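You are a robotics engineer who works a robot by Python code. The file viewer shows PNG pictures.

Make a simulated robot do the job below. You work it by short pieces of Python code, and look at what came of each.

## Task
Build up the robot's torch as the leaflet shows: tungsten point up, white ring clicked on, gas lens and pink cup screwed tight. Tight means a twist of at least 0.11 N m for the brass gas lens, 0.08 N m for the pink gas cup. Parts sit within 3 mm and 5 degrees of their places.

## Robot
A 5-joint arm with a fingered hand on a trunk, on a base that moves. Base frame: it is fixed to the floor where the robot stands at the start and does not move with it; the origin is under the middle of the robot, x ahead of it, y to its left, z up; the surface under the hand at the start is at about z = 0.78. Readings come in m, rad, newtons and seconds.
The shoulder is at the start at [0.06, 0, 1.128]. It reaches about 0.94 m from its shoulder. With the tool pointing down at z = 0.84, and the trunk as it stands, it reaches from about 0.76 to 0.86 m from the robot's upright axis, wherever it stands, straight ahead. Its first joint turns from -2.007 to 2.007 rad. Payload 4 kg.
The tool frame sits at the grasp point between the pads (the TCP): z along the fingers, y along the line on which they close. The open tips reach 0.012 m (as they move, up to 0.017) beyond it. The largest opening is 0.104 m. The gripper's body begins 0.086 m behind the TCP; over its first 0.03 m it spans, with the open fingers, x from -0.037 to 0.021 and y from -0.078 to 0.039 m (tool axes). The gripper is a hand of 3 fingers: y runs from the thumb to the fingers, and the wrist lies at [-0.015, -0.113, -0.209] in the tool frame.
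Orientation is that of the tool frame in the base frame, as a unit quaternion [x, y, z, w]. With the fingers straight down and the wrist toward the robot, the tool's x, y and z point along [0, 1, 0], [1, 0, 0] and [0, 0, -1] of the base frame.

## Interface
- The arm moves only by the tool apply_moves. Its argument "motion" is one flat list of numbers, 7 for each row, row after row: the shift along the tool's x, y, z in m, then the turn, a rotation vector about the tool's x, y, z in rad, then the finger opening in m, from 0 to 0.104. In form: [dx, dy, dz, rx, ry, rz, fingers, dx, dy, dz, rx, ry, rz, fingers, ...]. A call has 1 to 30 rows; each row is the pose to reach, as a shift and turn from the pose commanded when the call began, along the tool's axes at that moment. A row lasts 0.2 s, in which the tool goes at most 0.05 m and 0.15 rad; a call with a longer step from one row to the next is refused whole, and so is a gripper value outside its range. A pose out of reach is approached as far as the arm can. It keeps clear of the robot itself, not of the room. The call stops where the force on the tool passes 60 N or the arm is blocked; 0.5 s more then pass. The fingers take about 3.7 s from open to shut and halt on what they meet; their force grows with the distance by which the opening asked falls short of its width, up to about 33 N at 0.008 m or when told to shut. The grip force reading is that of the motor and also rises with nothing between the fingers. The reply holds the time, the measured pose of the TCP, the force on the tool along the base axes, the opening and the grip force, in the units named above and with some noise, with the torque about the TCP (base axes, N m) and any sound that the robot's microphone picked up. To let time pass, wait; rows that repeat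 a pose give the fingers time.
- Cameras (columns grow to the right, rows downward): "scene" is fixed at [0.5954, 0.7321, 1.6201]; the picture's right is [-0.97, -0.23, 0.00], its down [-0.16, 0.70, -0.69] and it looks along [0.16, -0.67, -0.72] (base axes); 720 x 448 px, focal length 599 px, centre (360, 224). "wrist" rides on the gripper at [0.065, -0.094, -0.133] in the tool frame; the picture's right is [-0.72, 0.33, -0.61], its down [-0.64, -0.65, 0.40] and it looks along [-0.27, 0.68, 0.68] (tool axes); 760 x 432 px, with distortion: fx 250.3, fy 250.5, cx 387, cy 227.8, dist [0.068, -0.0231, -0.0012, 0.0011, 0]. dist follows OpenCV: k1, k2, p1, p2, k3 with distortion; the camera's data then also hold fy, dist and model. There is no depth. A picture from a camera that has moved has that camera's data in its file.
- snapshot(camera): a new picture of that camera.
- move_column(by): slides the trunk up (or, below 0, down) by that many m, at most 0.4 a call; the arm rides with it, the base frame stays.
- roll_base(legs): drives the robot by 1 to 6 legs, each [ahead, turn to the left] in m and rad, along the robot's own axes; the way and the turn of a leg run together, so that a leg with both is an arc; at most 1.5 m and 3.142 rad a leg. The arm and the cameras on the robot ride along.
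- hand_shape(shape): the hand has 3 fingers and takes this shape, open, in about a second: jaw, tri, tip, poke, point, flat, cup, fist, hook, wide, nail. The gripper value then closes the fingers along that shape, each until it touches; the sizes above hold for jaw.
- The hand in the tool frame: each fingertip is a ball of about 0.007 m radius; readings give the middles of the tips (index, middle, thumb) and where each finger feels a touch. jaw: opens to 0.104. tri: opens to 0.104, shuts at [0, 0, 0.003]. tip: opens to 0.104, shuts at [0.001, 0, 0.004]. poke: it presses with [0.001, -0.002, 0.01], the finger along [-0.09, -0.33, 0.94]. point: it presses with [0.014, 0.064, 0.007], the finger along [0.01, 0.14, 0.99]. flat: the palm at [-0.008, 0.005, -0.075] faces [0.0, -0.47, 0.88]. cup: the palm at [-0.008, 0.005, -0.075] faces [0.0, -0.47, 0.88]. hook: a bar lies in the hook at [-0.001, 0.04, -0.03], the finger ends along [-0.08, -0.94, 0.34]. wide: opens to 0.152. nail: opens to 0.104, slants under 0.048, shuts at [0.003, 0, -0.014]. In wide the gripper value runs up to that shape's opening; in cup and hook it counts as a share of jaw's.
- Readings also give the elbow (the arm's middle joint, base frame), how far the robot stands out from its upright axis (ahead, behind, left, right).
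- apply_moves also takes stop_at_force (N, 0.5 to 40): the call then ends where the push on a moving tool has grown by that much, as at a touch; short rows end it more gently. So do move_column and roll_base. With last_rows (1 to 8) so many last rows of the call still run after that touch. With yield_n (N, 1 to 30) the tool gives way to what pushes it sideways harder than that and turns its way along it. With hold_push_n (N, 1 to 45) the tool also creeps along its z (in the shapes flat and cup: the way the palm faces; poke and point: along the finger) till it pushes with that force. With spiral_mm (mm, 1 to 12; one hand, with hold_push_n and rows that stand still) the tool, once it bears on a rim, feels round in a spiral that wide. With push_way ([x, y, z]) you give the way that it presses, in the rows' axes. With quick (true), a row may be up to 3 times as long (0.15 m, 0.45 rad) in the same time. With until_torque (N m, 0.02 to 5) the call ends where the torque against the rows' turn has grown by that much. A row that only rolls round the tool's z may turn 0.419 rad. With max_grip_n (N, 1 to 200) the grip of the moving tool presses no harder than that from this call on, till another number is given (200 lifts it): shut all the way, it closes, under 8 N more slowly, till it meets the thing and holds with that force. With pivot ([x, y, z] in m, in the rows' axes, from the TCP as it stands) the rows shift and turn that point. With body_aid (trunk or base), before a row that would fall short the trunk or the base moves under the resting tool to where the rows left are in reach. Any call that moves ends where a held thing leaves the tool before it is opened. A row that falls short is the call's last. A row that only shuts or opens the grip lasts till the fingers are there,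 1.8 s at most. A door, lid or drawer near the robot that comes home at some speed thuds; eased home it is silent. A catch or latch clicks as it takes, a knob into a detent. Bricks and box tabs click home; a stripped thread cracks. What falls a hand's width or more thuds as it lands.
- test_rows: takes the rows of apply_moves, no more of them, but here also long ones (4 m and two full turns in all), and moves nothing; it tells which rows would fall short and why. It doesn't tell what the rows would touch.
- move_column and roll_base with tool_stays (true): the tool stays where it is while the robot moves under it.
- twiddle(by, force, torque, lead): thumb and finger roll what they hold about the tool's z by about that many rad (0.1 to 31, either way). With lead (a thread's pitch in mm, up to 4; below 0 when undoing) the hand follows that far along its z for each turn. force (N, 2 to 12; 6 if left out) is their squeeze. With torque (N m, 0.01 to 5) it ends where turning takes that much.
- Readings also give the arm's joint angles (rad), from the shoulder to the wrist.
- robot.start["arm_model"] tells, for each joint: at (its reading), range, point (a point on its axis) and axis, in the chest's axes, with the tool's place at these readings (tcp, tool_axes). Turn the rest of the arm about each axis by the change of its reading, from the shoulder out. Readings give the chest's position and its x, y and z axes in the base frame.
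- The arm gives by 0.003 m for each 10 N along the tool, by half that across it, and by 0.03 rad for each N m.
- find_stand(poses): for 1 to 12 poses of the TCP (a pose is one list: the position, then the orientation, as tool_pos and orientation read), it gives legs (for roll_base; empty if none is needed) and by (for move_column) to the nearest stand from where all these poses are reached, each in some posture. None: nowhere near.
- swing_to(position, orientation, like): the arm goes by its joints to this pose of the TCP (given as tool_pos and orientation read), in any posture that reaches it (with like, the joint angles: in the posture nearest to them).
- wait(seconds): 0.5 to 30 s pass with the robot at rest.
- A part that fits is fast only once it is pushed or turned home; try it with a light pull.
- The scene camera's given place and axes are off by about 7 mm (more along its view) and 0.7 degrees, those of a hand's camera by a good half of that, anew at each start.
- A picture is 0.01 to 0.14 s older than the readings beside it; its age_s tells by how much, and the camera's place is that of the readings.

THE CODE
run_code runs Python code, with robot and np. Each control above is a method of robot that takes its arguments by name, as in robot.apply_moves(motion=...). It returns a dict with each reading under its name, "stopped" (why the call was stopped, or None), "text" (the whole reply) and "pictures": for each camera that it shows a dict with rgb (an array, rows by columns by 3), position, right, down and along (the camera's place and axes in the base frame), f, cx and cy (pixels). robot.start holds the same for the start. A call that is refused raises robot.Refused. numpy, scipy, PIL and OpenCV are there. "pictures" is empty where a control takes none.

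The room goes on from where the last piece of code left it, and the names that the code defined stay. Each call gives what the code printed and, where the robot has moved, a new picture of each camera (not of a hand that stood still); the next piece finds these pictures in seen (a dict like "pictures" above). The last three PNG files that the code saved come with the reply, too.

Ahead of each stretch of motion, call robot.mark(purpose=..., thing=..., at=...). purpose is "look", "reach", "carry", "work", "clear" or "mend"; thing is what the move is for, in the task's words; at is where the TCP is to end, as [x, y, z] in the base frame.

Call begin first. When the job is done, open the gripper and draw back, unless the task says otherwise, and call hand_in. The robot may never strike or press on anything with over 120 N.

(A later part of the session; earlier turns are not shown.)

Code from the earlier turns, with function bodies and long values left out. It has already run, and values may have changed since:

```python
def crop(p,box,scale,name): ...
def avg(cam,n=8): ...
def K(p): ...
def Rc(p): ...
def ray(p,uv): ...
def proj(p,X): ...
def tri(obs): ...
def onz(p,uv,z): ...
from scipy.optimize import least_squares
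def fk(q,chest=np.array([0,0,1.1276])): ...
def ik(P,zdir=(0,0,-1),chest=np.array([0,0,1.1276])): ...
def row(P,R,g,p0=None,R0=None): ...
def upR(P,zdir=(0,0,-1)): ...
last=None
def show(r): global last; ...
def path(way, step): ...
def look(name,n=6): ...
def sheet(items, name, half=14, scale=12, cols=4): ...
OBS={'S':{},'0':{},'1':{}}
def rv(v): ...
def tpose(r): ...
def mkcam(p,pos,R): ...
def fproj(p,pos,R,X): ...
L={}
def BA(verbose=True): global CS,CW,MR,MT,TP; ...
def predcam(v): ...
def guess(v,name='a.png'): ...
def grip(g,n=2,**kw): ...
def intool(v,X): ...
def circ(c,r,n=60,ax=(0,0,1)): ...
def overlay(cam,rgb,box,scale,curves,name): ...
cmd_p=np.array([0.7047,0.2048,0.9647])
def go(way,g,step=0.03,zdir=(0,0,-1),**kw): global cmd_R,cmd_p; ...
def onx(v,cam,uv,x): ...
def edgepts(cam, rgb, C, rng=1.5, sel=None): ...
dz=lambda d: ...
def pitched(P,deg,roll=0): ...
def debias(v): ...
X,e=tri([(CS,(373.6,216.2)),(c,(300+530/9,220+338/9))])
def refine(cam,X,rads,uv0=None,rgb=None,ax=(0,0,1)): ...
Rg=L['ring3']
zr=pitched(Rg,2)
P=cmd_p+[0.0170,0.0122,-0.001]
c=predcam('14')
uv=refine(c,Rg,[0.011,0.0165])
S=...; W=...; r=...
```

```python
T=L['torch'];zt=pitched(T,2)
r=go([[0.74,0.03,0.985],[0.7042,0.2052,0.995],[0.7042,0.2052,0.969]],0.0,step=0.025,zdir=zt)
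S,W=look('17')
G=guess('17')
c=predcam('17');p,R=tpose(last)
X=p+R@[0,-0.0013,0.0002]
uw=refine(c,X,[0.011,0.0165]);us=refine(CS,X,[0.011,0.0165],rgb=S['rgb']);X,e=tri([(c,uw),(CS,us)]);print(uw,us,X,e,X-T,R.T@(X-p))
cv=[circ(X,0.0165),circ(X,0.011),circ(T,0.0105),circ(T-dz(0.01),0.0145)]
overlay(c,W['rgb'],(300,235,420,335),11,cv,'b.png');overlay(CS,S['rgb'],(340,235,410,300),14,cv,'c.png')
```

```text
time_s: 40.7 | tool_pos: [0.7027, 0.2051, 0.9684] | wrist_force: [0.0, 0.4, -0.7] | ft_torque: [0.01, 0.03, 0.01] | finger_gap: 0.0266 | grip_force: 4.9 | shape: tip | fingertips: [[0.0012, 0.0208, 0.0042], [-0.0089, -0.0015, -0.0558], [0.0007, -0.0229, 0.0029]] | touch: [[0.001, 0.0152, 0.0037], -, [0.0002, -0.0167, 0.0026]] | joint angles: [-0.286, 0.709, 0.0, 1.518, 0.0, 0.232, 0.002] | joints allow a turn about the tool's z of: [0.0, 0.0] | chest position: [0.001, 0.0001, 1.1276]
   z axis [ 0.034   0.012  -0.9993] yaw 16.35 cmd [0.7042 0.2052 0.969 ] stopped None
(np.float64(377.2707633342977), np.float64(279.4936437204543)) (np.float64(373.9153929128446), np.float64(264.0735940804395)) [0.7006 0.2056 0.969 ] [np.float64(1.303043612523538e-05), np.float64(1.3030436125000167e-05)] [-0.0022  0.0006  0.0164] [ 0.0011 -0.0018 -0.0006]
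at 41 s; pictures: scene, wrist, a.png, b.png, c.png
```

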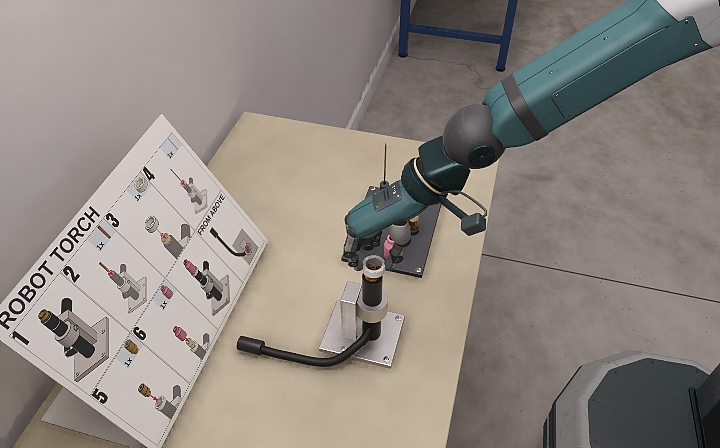

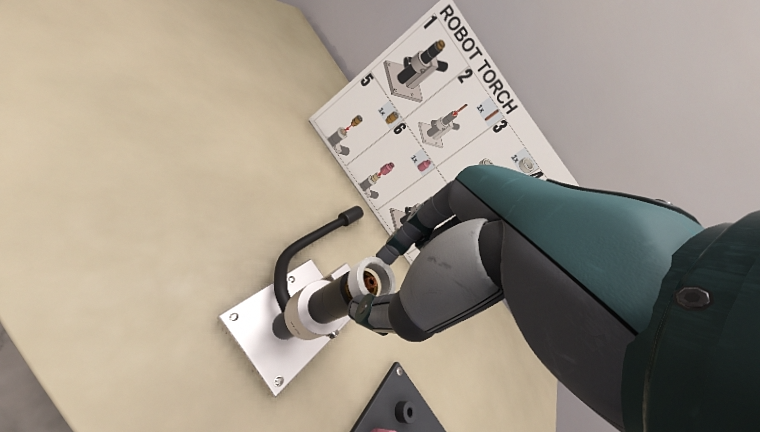

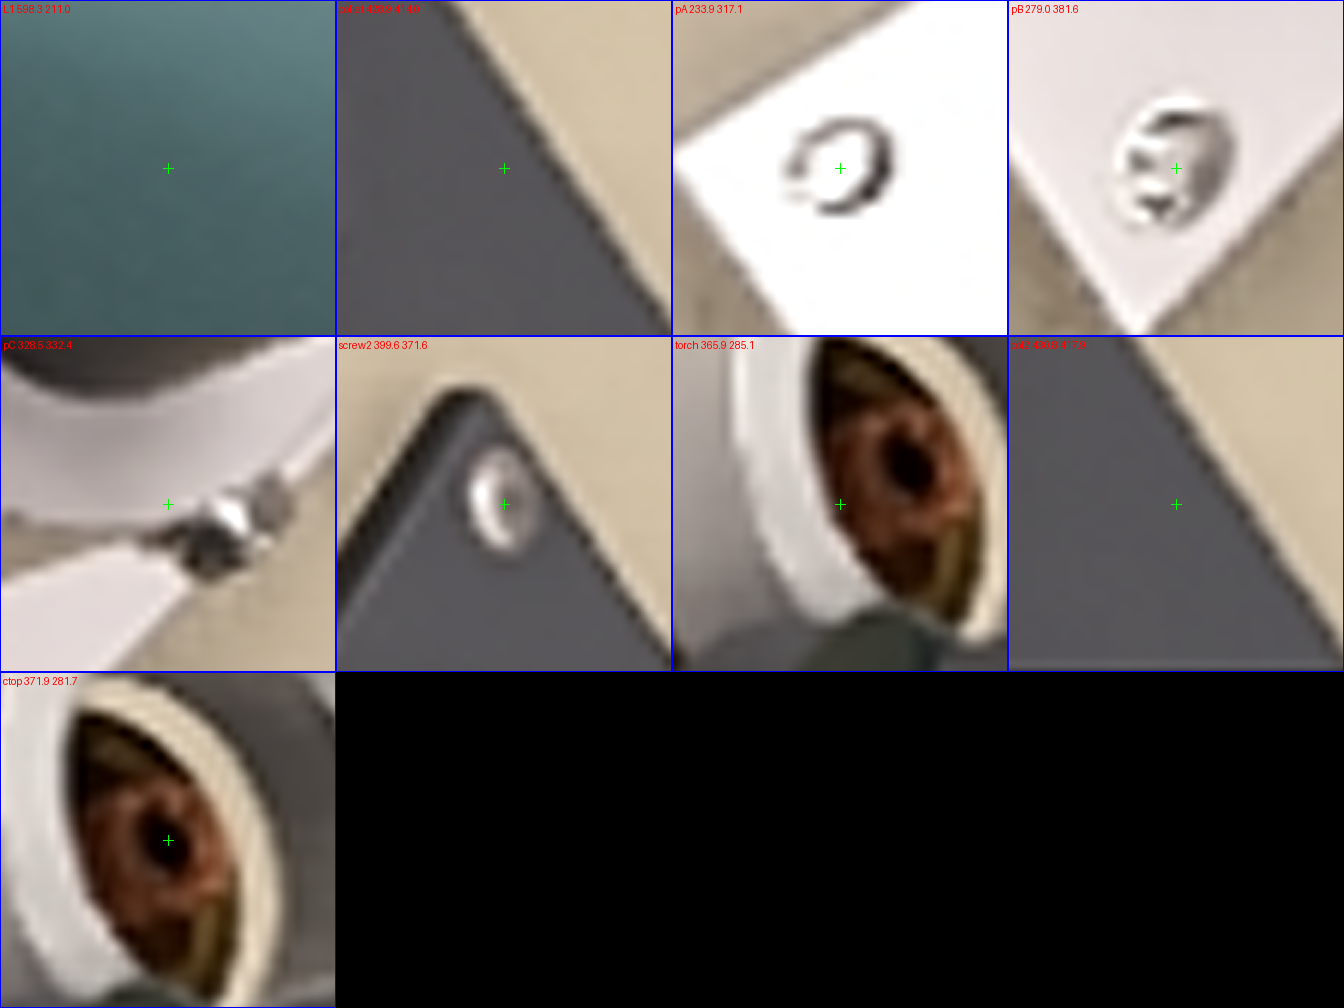

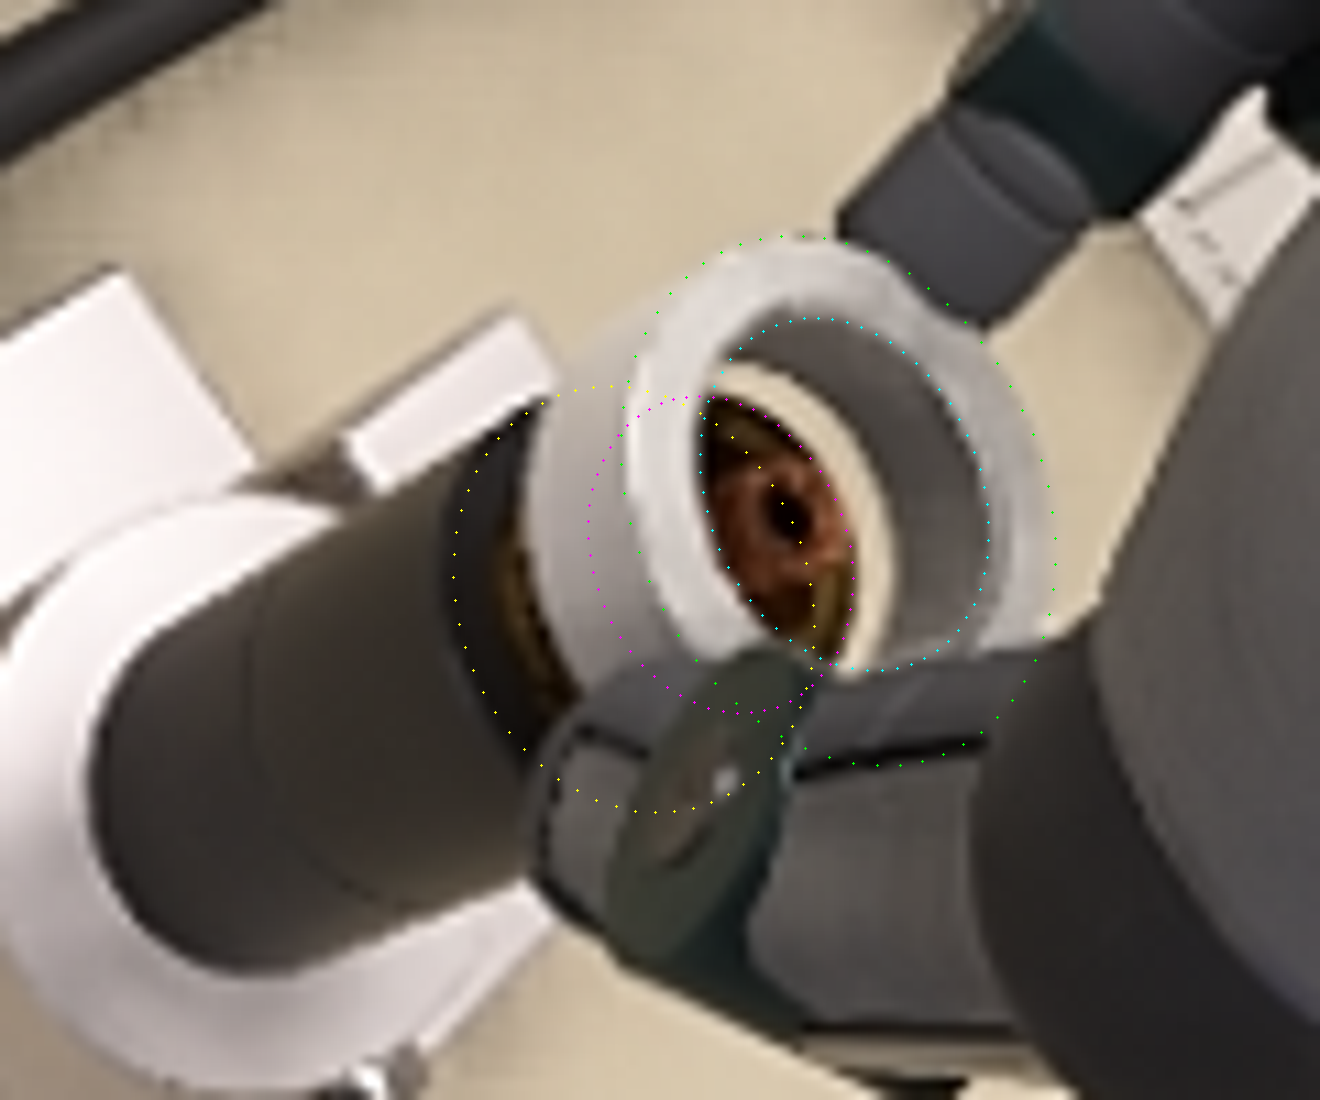

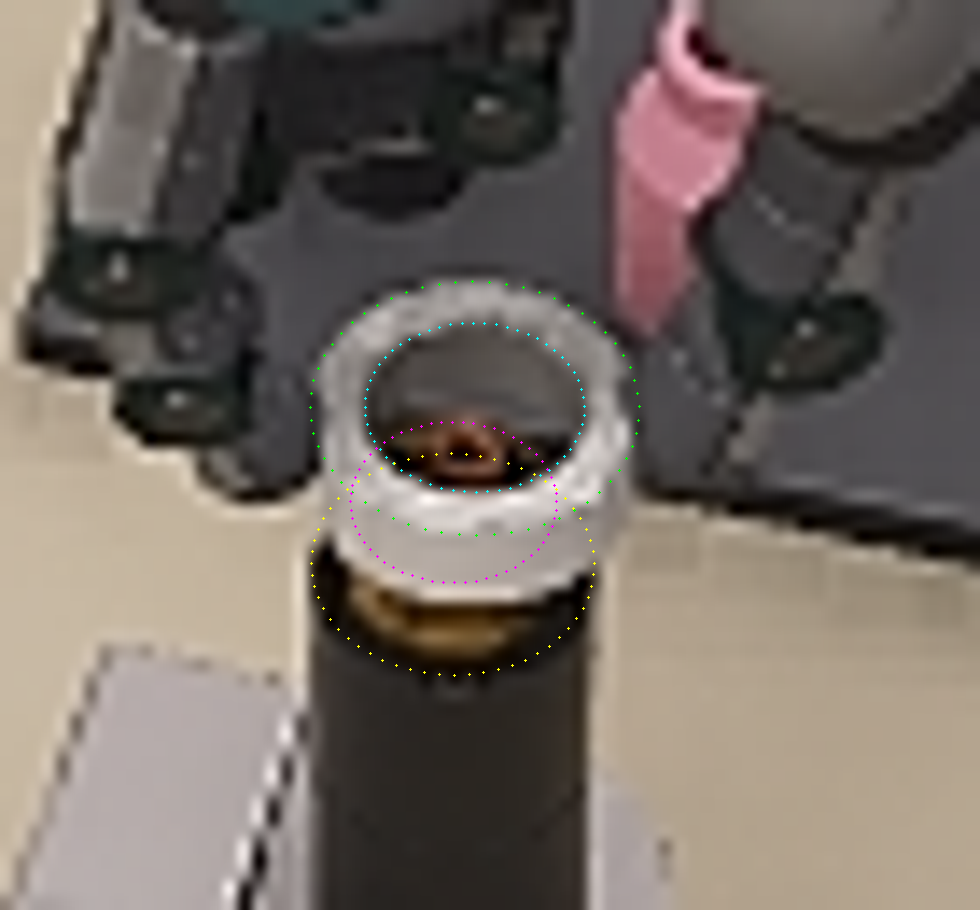

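```python
P=cmd_p+[0.0016,-0.0005,-0.003]
r=go([P,[P[0],P[1],0.951]],0.0,step=0.002,zdir=zt,stop_at_force=3)
def ringlook(v):
    global S,W
    S,W=look(v)
    c=predcam(v);p,R=tpose(last)
    X=p+R@[0.0008,-0.0016,-0.0004]
    uw=refine(c,X,[0.011,0.0165]);us=refine(CS,X,[0.011,0.0165],rgb=S['rgb']);X,e=tri([(c,uw),(CS,us)]);print(uw,us,X,e,X-T,R.T@(X-p))
    cv=[circ(X,0.0165),circ(X,0.011),circ(T,0.0105),circ(T-dz(0.01),0.0145),circ(L['ctop'],0.001)]
    overlay(c,W['rgb'],(300,235,420,335),11,cv,'b.png');overlay(CS,S['rgb'],(340,235,410,300),14,cv,'c.png')
ringlook('18')
```

```text
time_s: 43.4 | tool_pos: [0.7061, 0.2059, 0.9529] | wrist_force: [0.2, 1.5, 1.4] | ft_torque: [-0.01, -0.02, 0.01] | finger_gap: 0.0285 | grip_force: 5.1 | shape: tip | fingertips: [[0.0003, 0.0201, 0.0043], [-0.0089, -0.0015, -0.0558], [-0.0006, -0.023, 0.0029]] | touch: [[0.0011, 0.0155, 0.0038], -, [-0.0006, -0.0172, 0.0024]] | joint angles: [-0.286, 0.744, 0.0, 1.51, 0.0, 0.206, 0.002] | joints allow a turn about the tool's z of: [0.0, 0.0] | chest position: [0.0008, 0.0001, 1.1277]
   z axis [ 0.034   0.012  -0.9994] yaw 16.42 cmd [0.7058 0.2047 0.951 ] stopped None
(np.float64(378.3443937316077), np.float64(280.71276110269207)) (np.float64(372.13976735485437), np.float64(269.95425443502586)) [0.703  0.2056 0.955 ] [np.float64(0.00015373004786329368), np.float64(0.00015373004786315485)] [0.0002 0.0005 0.0024] [ 0.0006 -0.003  -0.0022]
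at 43 s; pictures: scene, wrist, b.png, c.png
```

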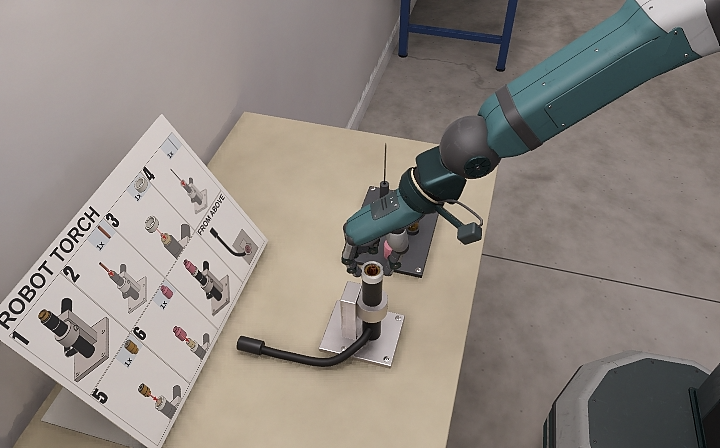

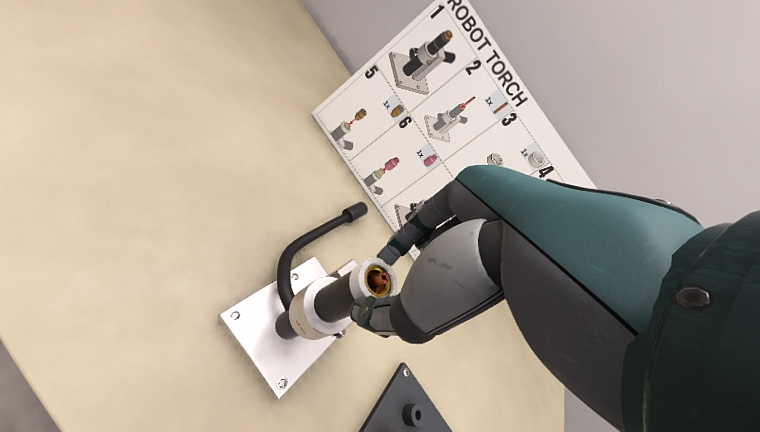

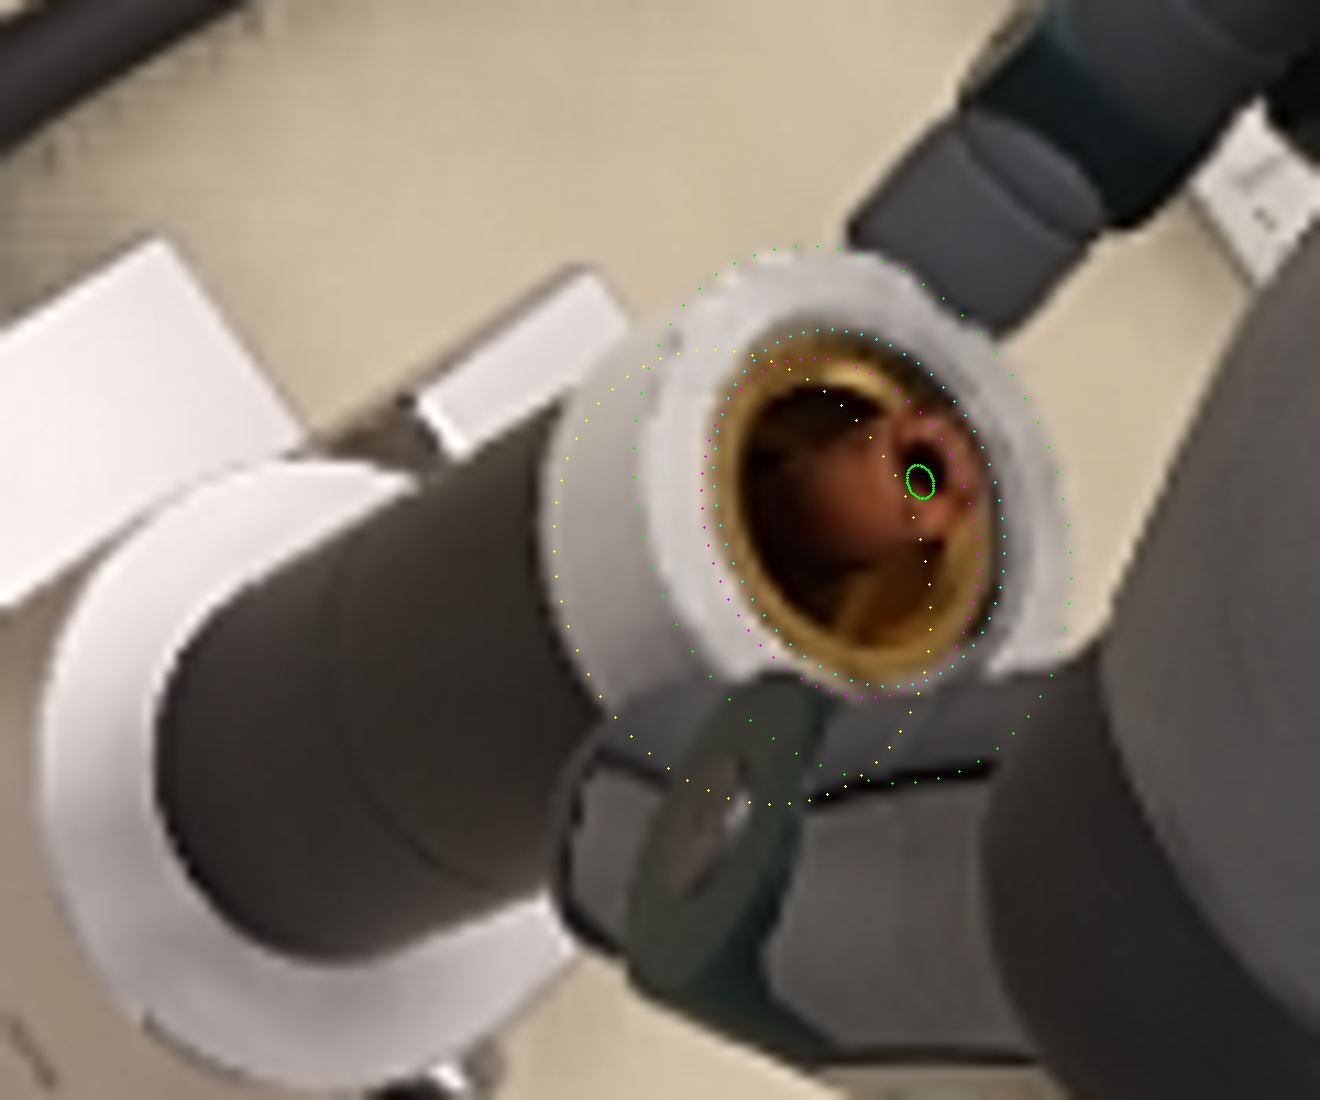

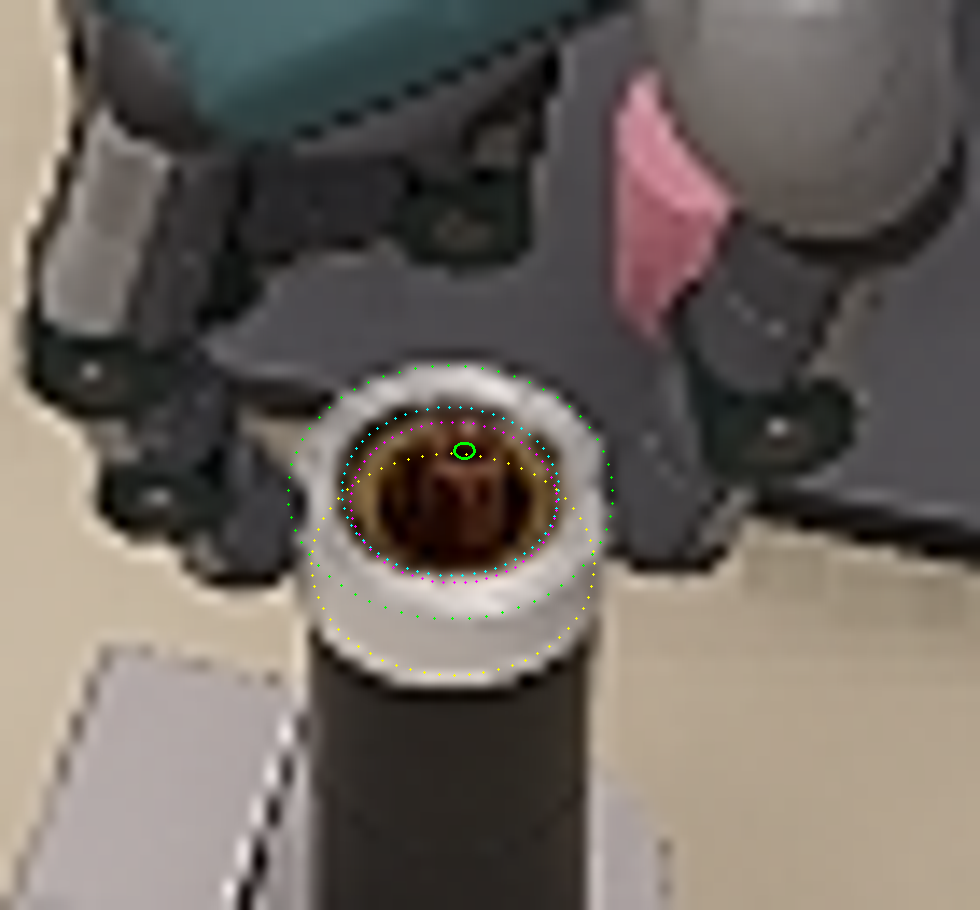

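```python
robot.mark(purpose='work',thing='white ring',at=[0.7052,0.2046,0.950])
r=grip(0.0,n=2,max_grip_n=20)
r=go(cmd_p+[-0.0004,0,-0.007],0.0,step=0.001,zdir=zt,stop_at_force=18)
ringlook('19')
```

```text
time_s: 44.1 | tool_pos: [0.7058, 0.2054, 0.9526] | wrist_force: [-1.3, 0.3, 1.9] | mean force: [-0.76, 0.32, 2.22] | ft_torque: [-0.05, 0.04, -0.02] | finger_gap: 0.0273 | grip_force: 19.4 | shape: tip | fingertips: [[0.0008, 0.0185, 0.0046], [-0.0097, -0.0011, -0.0583], [-0.0002, -0.0213, 0.0035]] | touch: [[0.0008, 0.0157, 0.0037], -, [-0.0004, -0.0162, 0.0026]] | joint angles: [-0.286, 0.744, 0.0, 1.511, 0.0, 0.206, 0.002] | joints allow a turn about the tool's z of: [0.0, 0.0] | chest position: [0.0007, 0.0001, 1.1276]
   z axis [ 0.0344  0.0092 -0.9994] yaw 16.26 cmd [0.7058 0.2047 0.951 ] stopped None
time_s: 46.1 | tool_pos: [0.7027, 0.2058, 0.9492] | wrist_force: [-2.4, -0.4, 12.0] | ft_torque: [-0.02, 0.06, -0.04] | finger_gap: 0.027 | grip_force: 20.5 | shape: tip | fingertips: [[0.0008, 0.0185, 0.0046], [-0.009, -0.0023, -0.0588], [-0.0002, -0.0225, 0.003]] | touch: [[0.0013, 0.0151, 0.0032], -, [0.0006, -0.017, 0.003]] | joint angles: [-0.286, 0.747, 0.0, 1.515, 0.0, 0.195, 0.002] | joints allow a turn about the tool's z of: [0.0, 0.0] | chest position: [-0.0013, 0.0004, 1.1281] | heard: snap
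   z axis [ 0.038   0.014  -0.9992] yaw 16.35 cmd [0.7054 0.2047 0.944 ] stopped None
(np.float64(378.8777335558209), np.float64(278.6536848814198)) (np.float64(373.7543956622794), np.float64(272.52742451312866)) [0.7006 0.2065 0.9514] [np.float64(0.00020784888760716947), np.float64(0.00020784888760713268)] [-0.0022  0.0014 -0.0012] [ 0.0012 -0.0017 -0.0023]
at 46 s; pictures: scene, wrist, b.png, c.png
```

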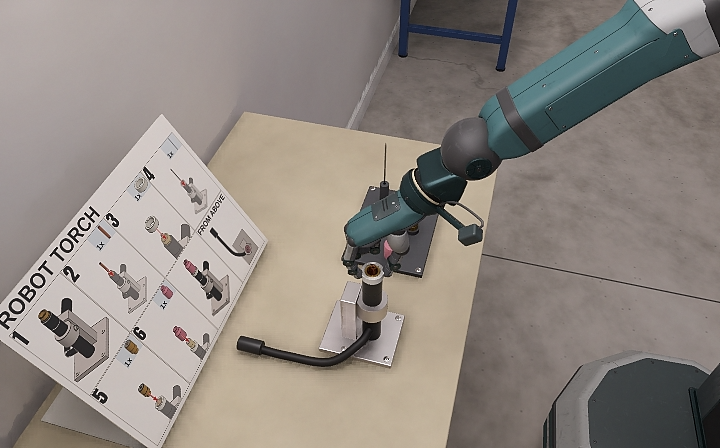

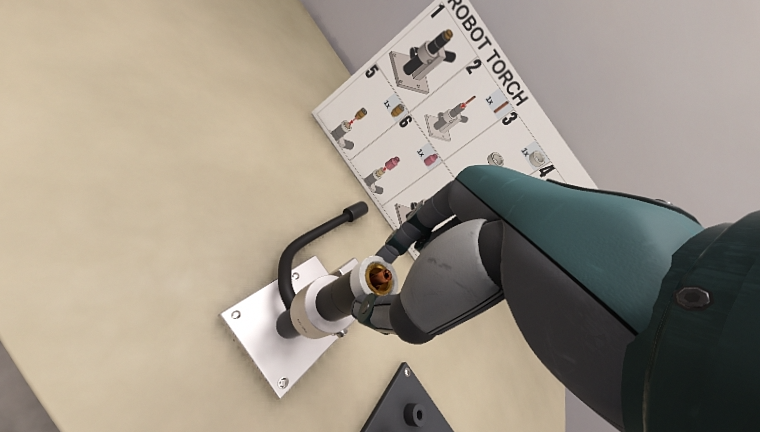

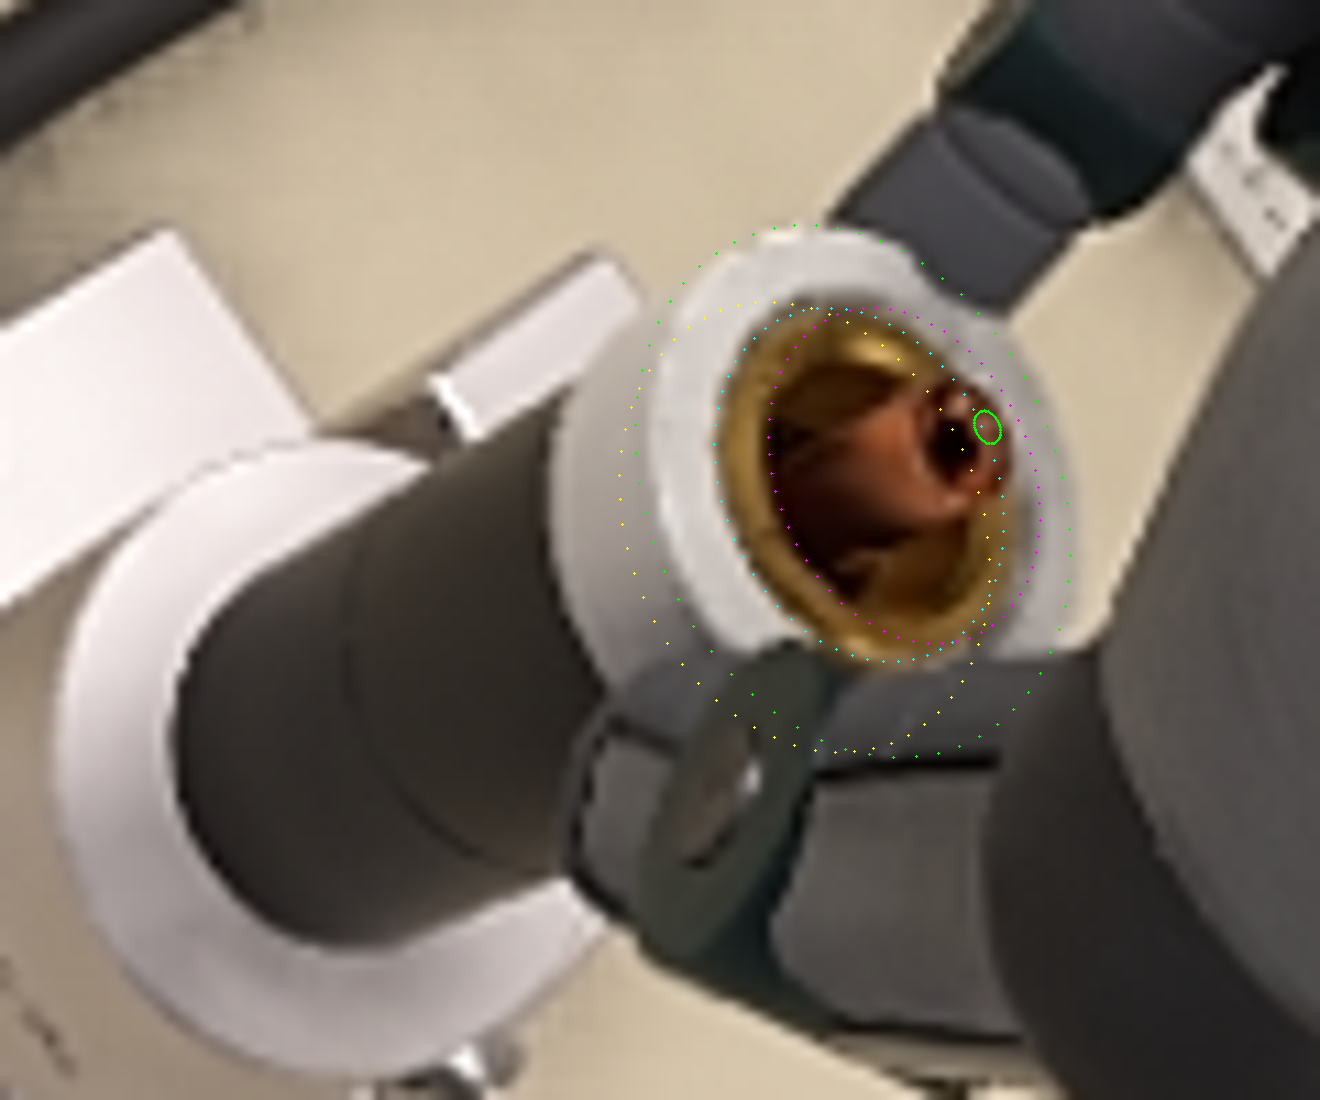

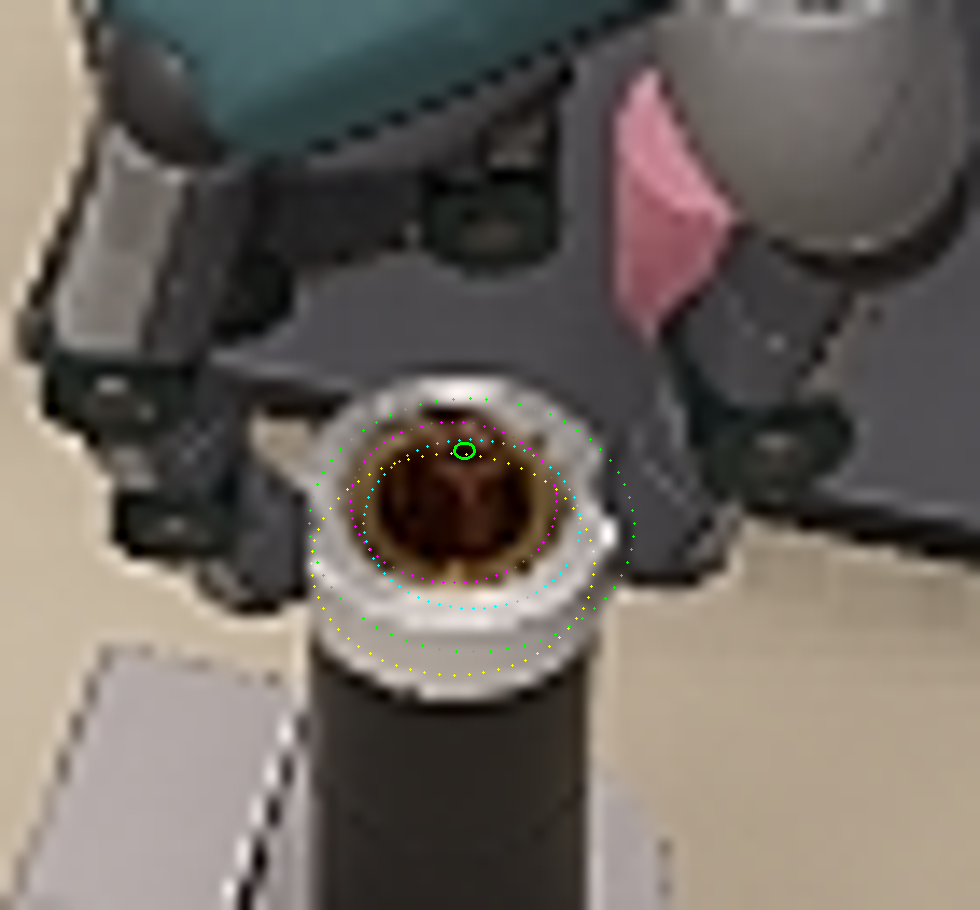

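```python
robot.mark(purpose='work',thing='white ring',at=[0.7052,0.2046,0.952])
r=go([0.7052,0.2047,0.9535],0.0,step=0.003,zdir=zt)
r=robot.wait(seconds=0.5);show(r)
ringlook('20')
```

```text
time_s: 47.2 | tool_pos: [0.7052, 0.204, 0.9529] | wrist_force: [-0.2, -0.8, -3.6] | ft_torque: [0.0, -0.01, 0.01] | finger_gap: 0.0263 | grip_force: 19.4 | shape: tip | fingertips: [[0.0008, 0.0185, 0.0046], [-0.009, -0.0023, -0.0588], [-0.0002, -0.0225, 0.003]] | touch: [[0.002, 0.0151, 0.0032], -, [0.0001, -0.0159, 0.0031]] | joint angles: [-0.286, 0.742, 0.0, 1.511, 0.0, 0.208, 0.002] | joints allow a turn about the tool's z of: [0.0, 0.0] | chest position: [0.0002, 0.0004, 1.1289]
   z axis [ 0.0328  0.0104 -0.9994] yaw 16.26 cmd [0.7052 0.2047 0.9535] stopped None
time_s: 47.7 | tool_pos: [0.7052, 0.204, 0.953] | wrist_force: [-0.4, -0.9, -4.4] | mean force: [-0.46, -0.96, -3.58] | ft_torque: [-0.01, 0.01, 0.07] | finger_gap: 0.0262 | grip_force: 20.1 | shape: tip | fingertips: [[0.0008, 0.0185, 0.0046], [-0.009, -0.0023, -0.0588], [-0.0002, -0.0225, 0.003]] | touch: [[0.0019, 0.0153, 0.0038], -, [-0.0003, -0.0168, 0.0035]] | joint angles: [-0.286, 0.742, 0.0, 1.513, 0.0, 0.208, 0.0] | chest position: [0.0003, 0.0003, 1.129]
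   z axis [ 0.0332  0.0076 -0.9994] yaw 16.42 cmd [0.7052 0.2047 0.9535] stopped None
(np.float64(377.82836932746454), np.float64(279.9764823981442)) (np.float64(372.47596040261124), np.float64(270.93073024903435)) [0.7031 0.2045 0.9528] [np.float64(0.0008029031674682543), np.float64(0.000802903167468253)] [ 0.0003 -0.0006  0.0002] [ 0.001  -0.0019  0.0001]
at 48 s; pictures: scene, wrist, b.png, c.png
```

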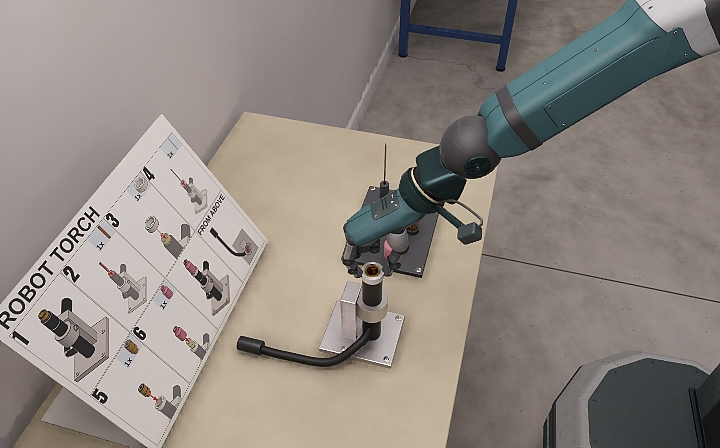

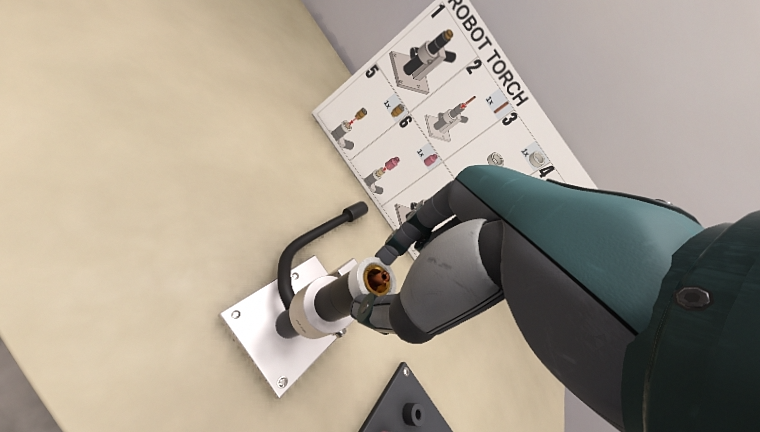

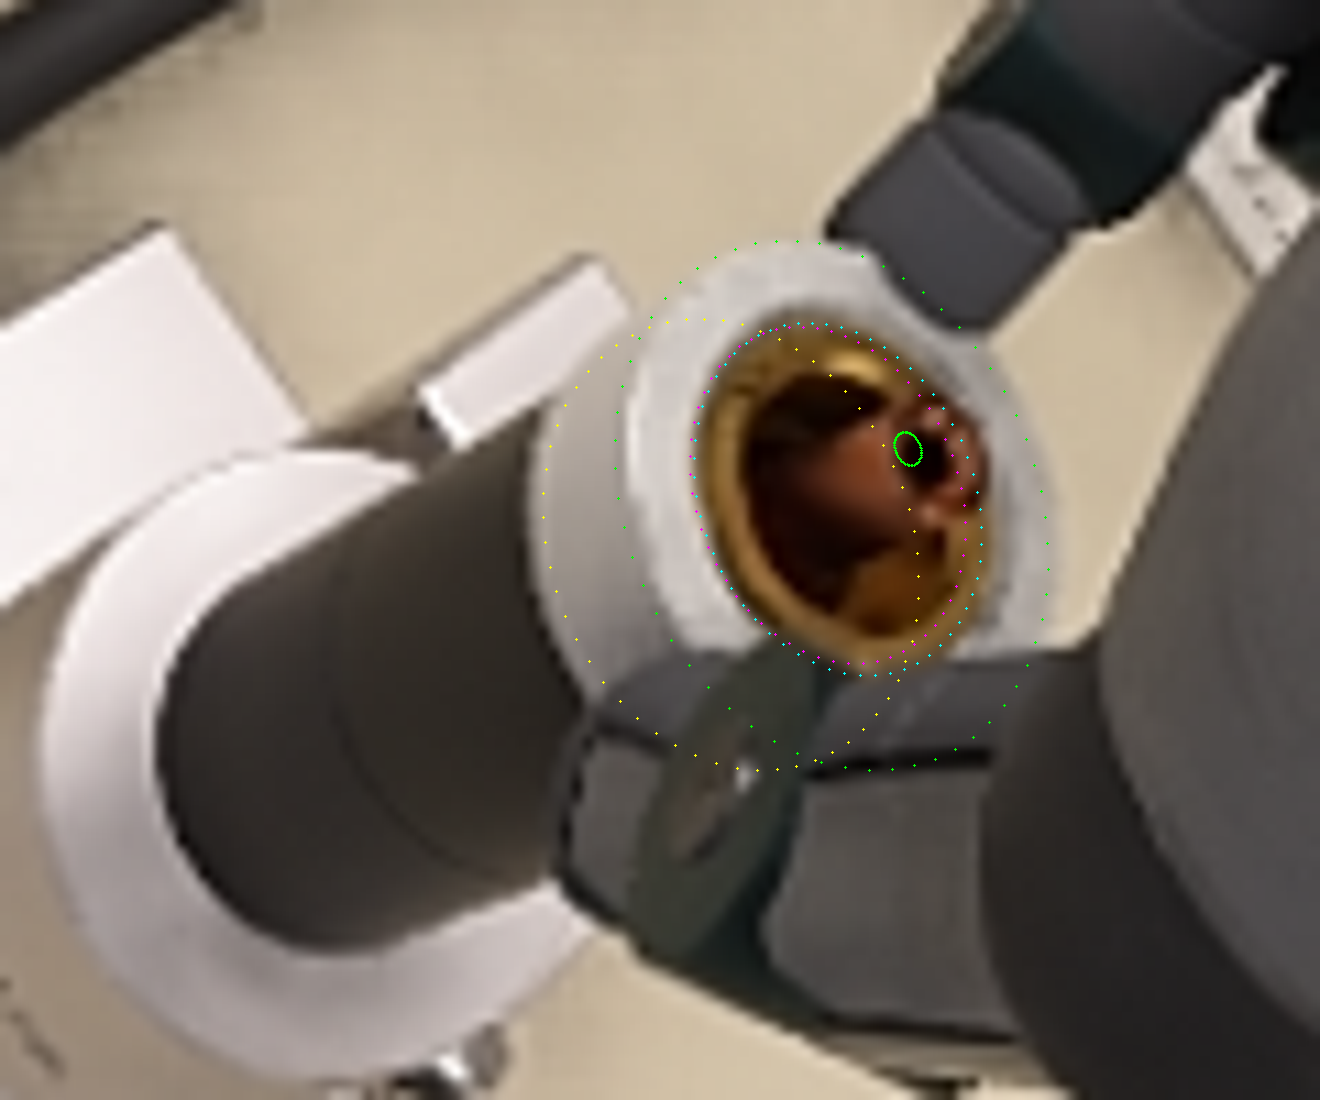

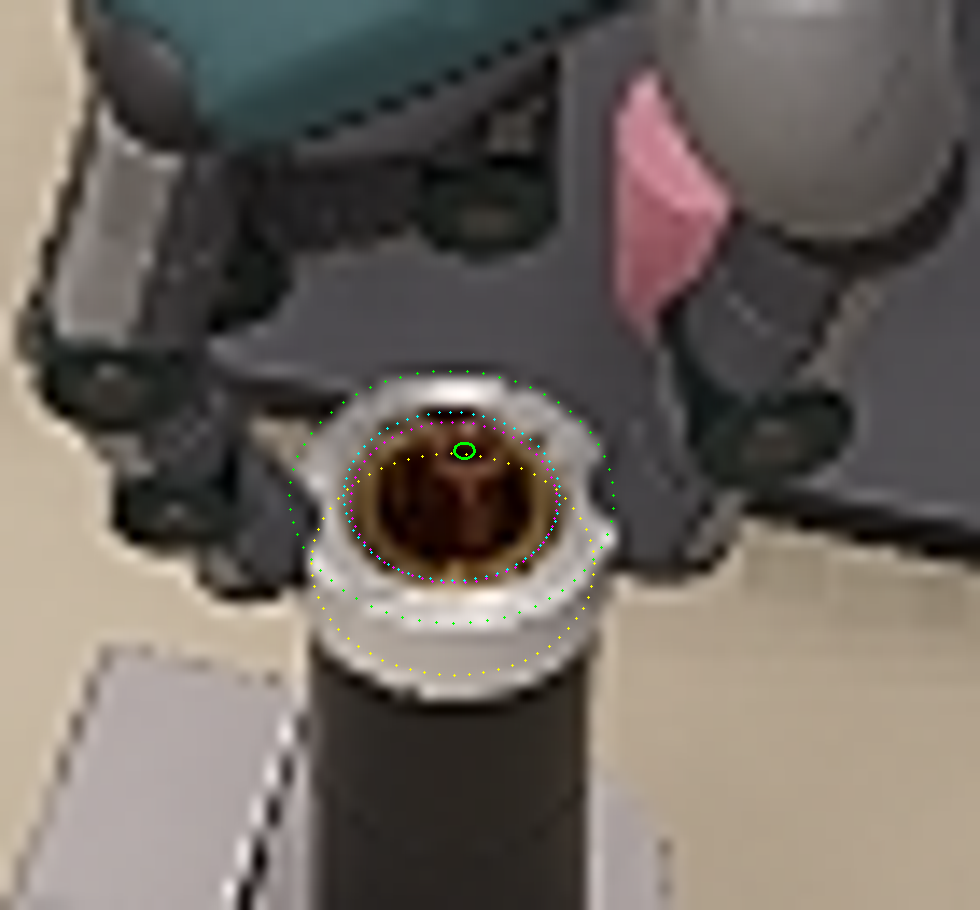

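```python
robot.mark(purpose='clear',thing='white ring',at=[0.705,0.205,0.99])
r=grip(0.042,n=1,max_grip_n=5)
robot.mark(purpose='reach',thing='tungsten',at=[0.740,-0.0975,0.920])
r=go([[0.705,0.2047,1.005],[0.740,-0.0975,0.995],[0.740,-0.0975,0.920]],0.02,step=0.028)
r=robot.wait(seconds=0.5);show(r)
S,W=look('21')
G=guess('21');print(G)
crop(W,(290,230,430,340),9,'b.png');crop(S,(350,110,420,200),12,'c.png')
```

```text
time_s: 49.9 | tool_pos: [0.7053, 0.2042, 0.9529] | wrist_force: [-1.4, 0.3, -0.4] | mean force: [-0.22, -0.61, -0.31] | ft_torque: [-0.02, -0.02, -0.01] | finger_gap: 0.0423 | grip_force: 0.0 | shape: tip | fingertips: [[0.0001, 0.0281, 0.0047], [-0.0096, -0.0026, -0.0478], [0.0, -0.0307, 0.0027]] | joint angles: [-0.286, 0.742, 0.0, 1.513, 0.0, 0.206, 0.002] | joints allow a turn about the tool's z of: [0.0, 0.0] | chest position: [-0.0, 0.0003, 1.129]
   z axis [ 0.0328  0.0104 -0.9994] yaw 16.35 cmd [0.7052 0.2047 0.9535] stopped None
time_s: 54.2 | tool_pos: [0.7388, -0.0974, 0.9204] | wrist_force: [-0.7, 0.4, 0.0] | ft_torque: [0.0, -0.01, 0.0] | finger_gap: 0.0164 | grip_force: 0.1 | shape: tip | fingertips: [[0.0, 0.0181, 0.0049], [-0.0087, -0.0037, -0.047], [0.0003, -0.018, 0.0033]] | joint angles: [0.164, 0.831, 0.0, 1.438, 0.0, 0.225, 0.002] | joints allow a turn about the tool's z of: [0.0, 0.0] | chest position: [-0.0001, 0.0003, 1.129]
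   z axis [ 0.0043  0.0011 -1.    ] yaw -9.49 cmd [ 0.74   -0.0975  0.92  ] stopped None
time_s: 54.7 | tool_pos: [0.7389, -0.0974, 0.9202] | wrist_force: [0.5, -0.2, 0.3] | mean force: [0.0, -0.4, -0.19] | ft_torque: [-0.02, -0.02, -0.02] | finger_gap: 0.0164 | grip_force: 0.0 | shape: tip | fingertips: [[0.0, 0.0181, 0.0049], [-0.0087, -0.0037, -0.047], [0.0003, -0.018, 0.0033]] | joint angles: [0.164, 0.831, 0.0, 1.438, 0.0, 0.225, 0.002] | chest position: [-0.0, 0.0002, 1.129]
   z axis [ 0.0043  0.0011 -1.    ] yaw -9.49 cmd [ 0.74   -0.0975  0.92  ] stopped None
{'collet': array([187.3048, 225.1149]), 'cup': array([107.524 , 275.3426]), 'lens': array([196.0039, 362.1767]), 'pB': array([161.493 , 227.8294]), 'ring': array([277.0651, 377.6149]), 'screw2': array([173.3301, 202.857 ]), 'whold': array([326.9455, 302.0213]), 'wtip': array([398.8172, 268.6313]), 'col2': array([192.1194, 229.1009]), 'ring2': array([266.882 , 299.1065]), 'ring3': array([264.0677, 276.8446])}
at 55 s; pictures: scene, wrist, a.png, b.png, c.png
```

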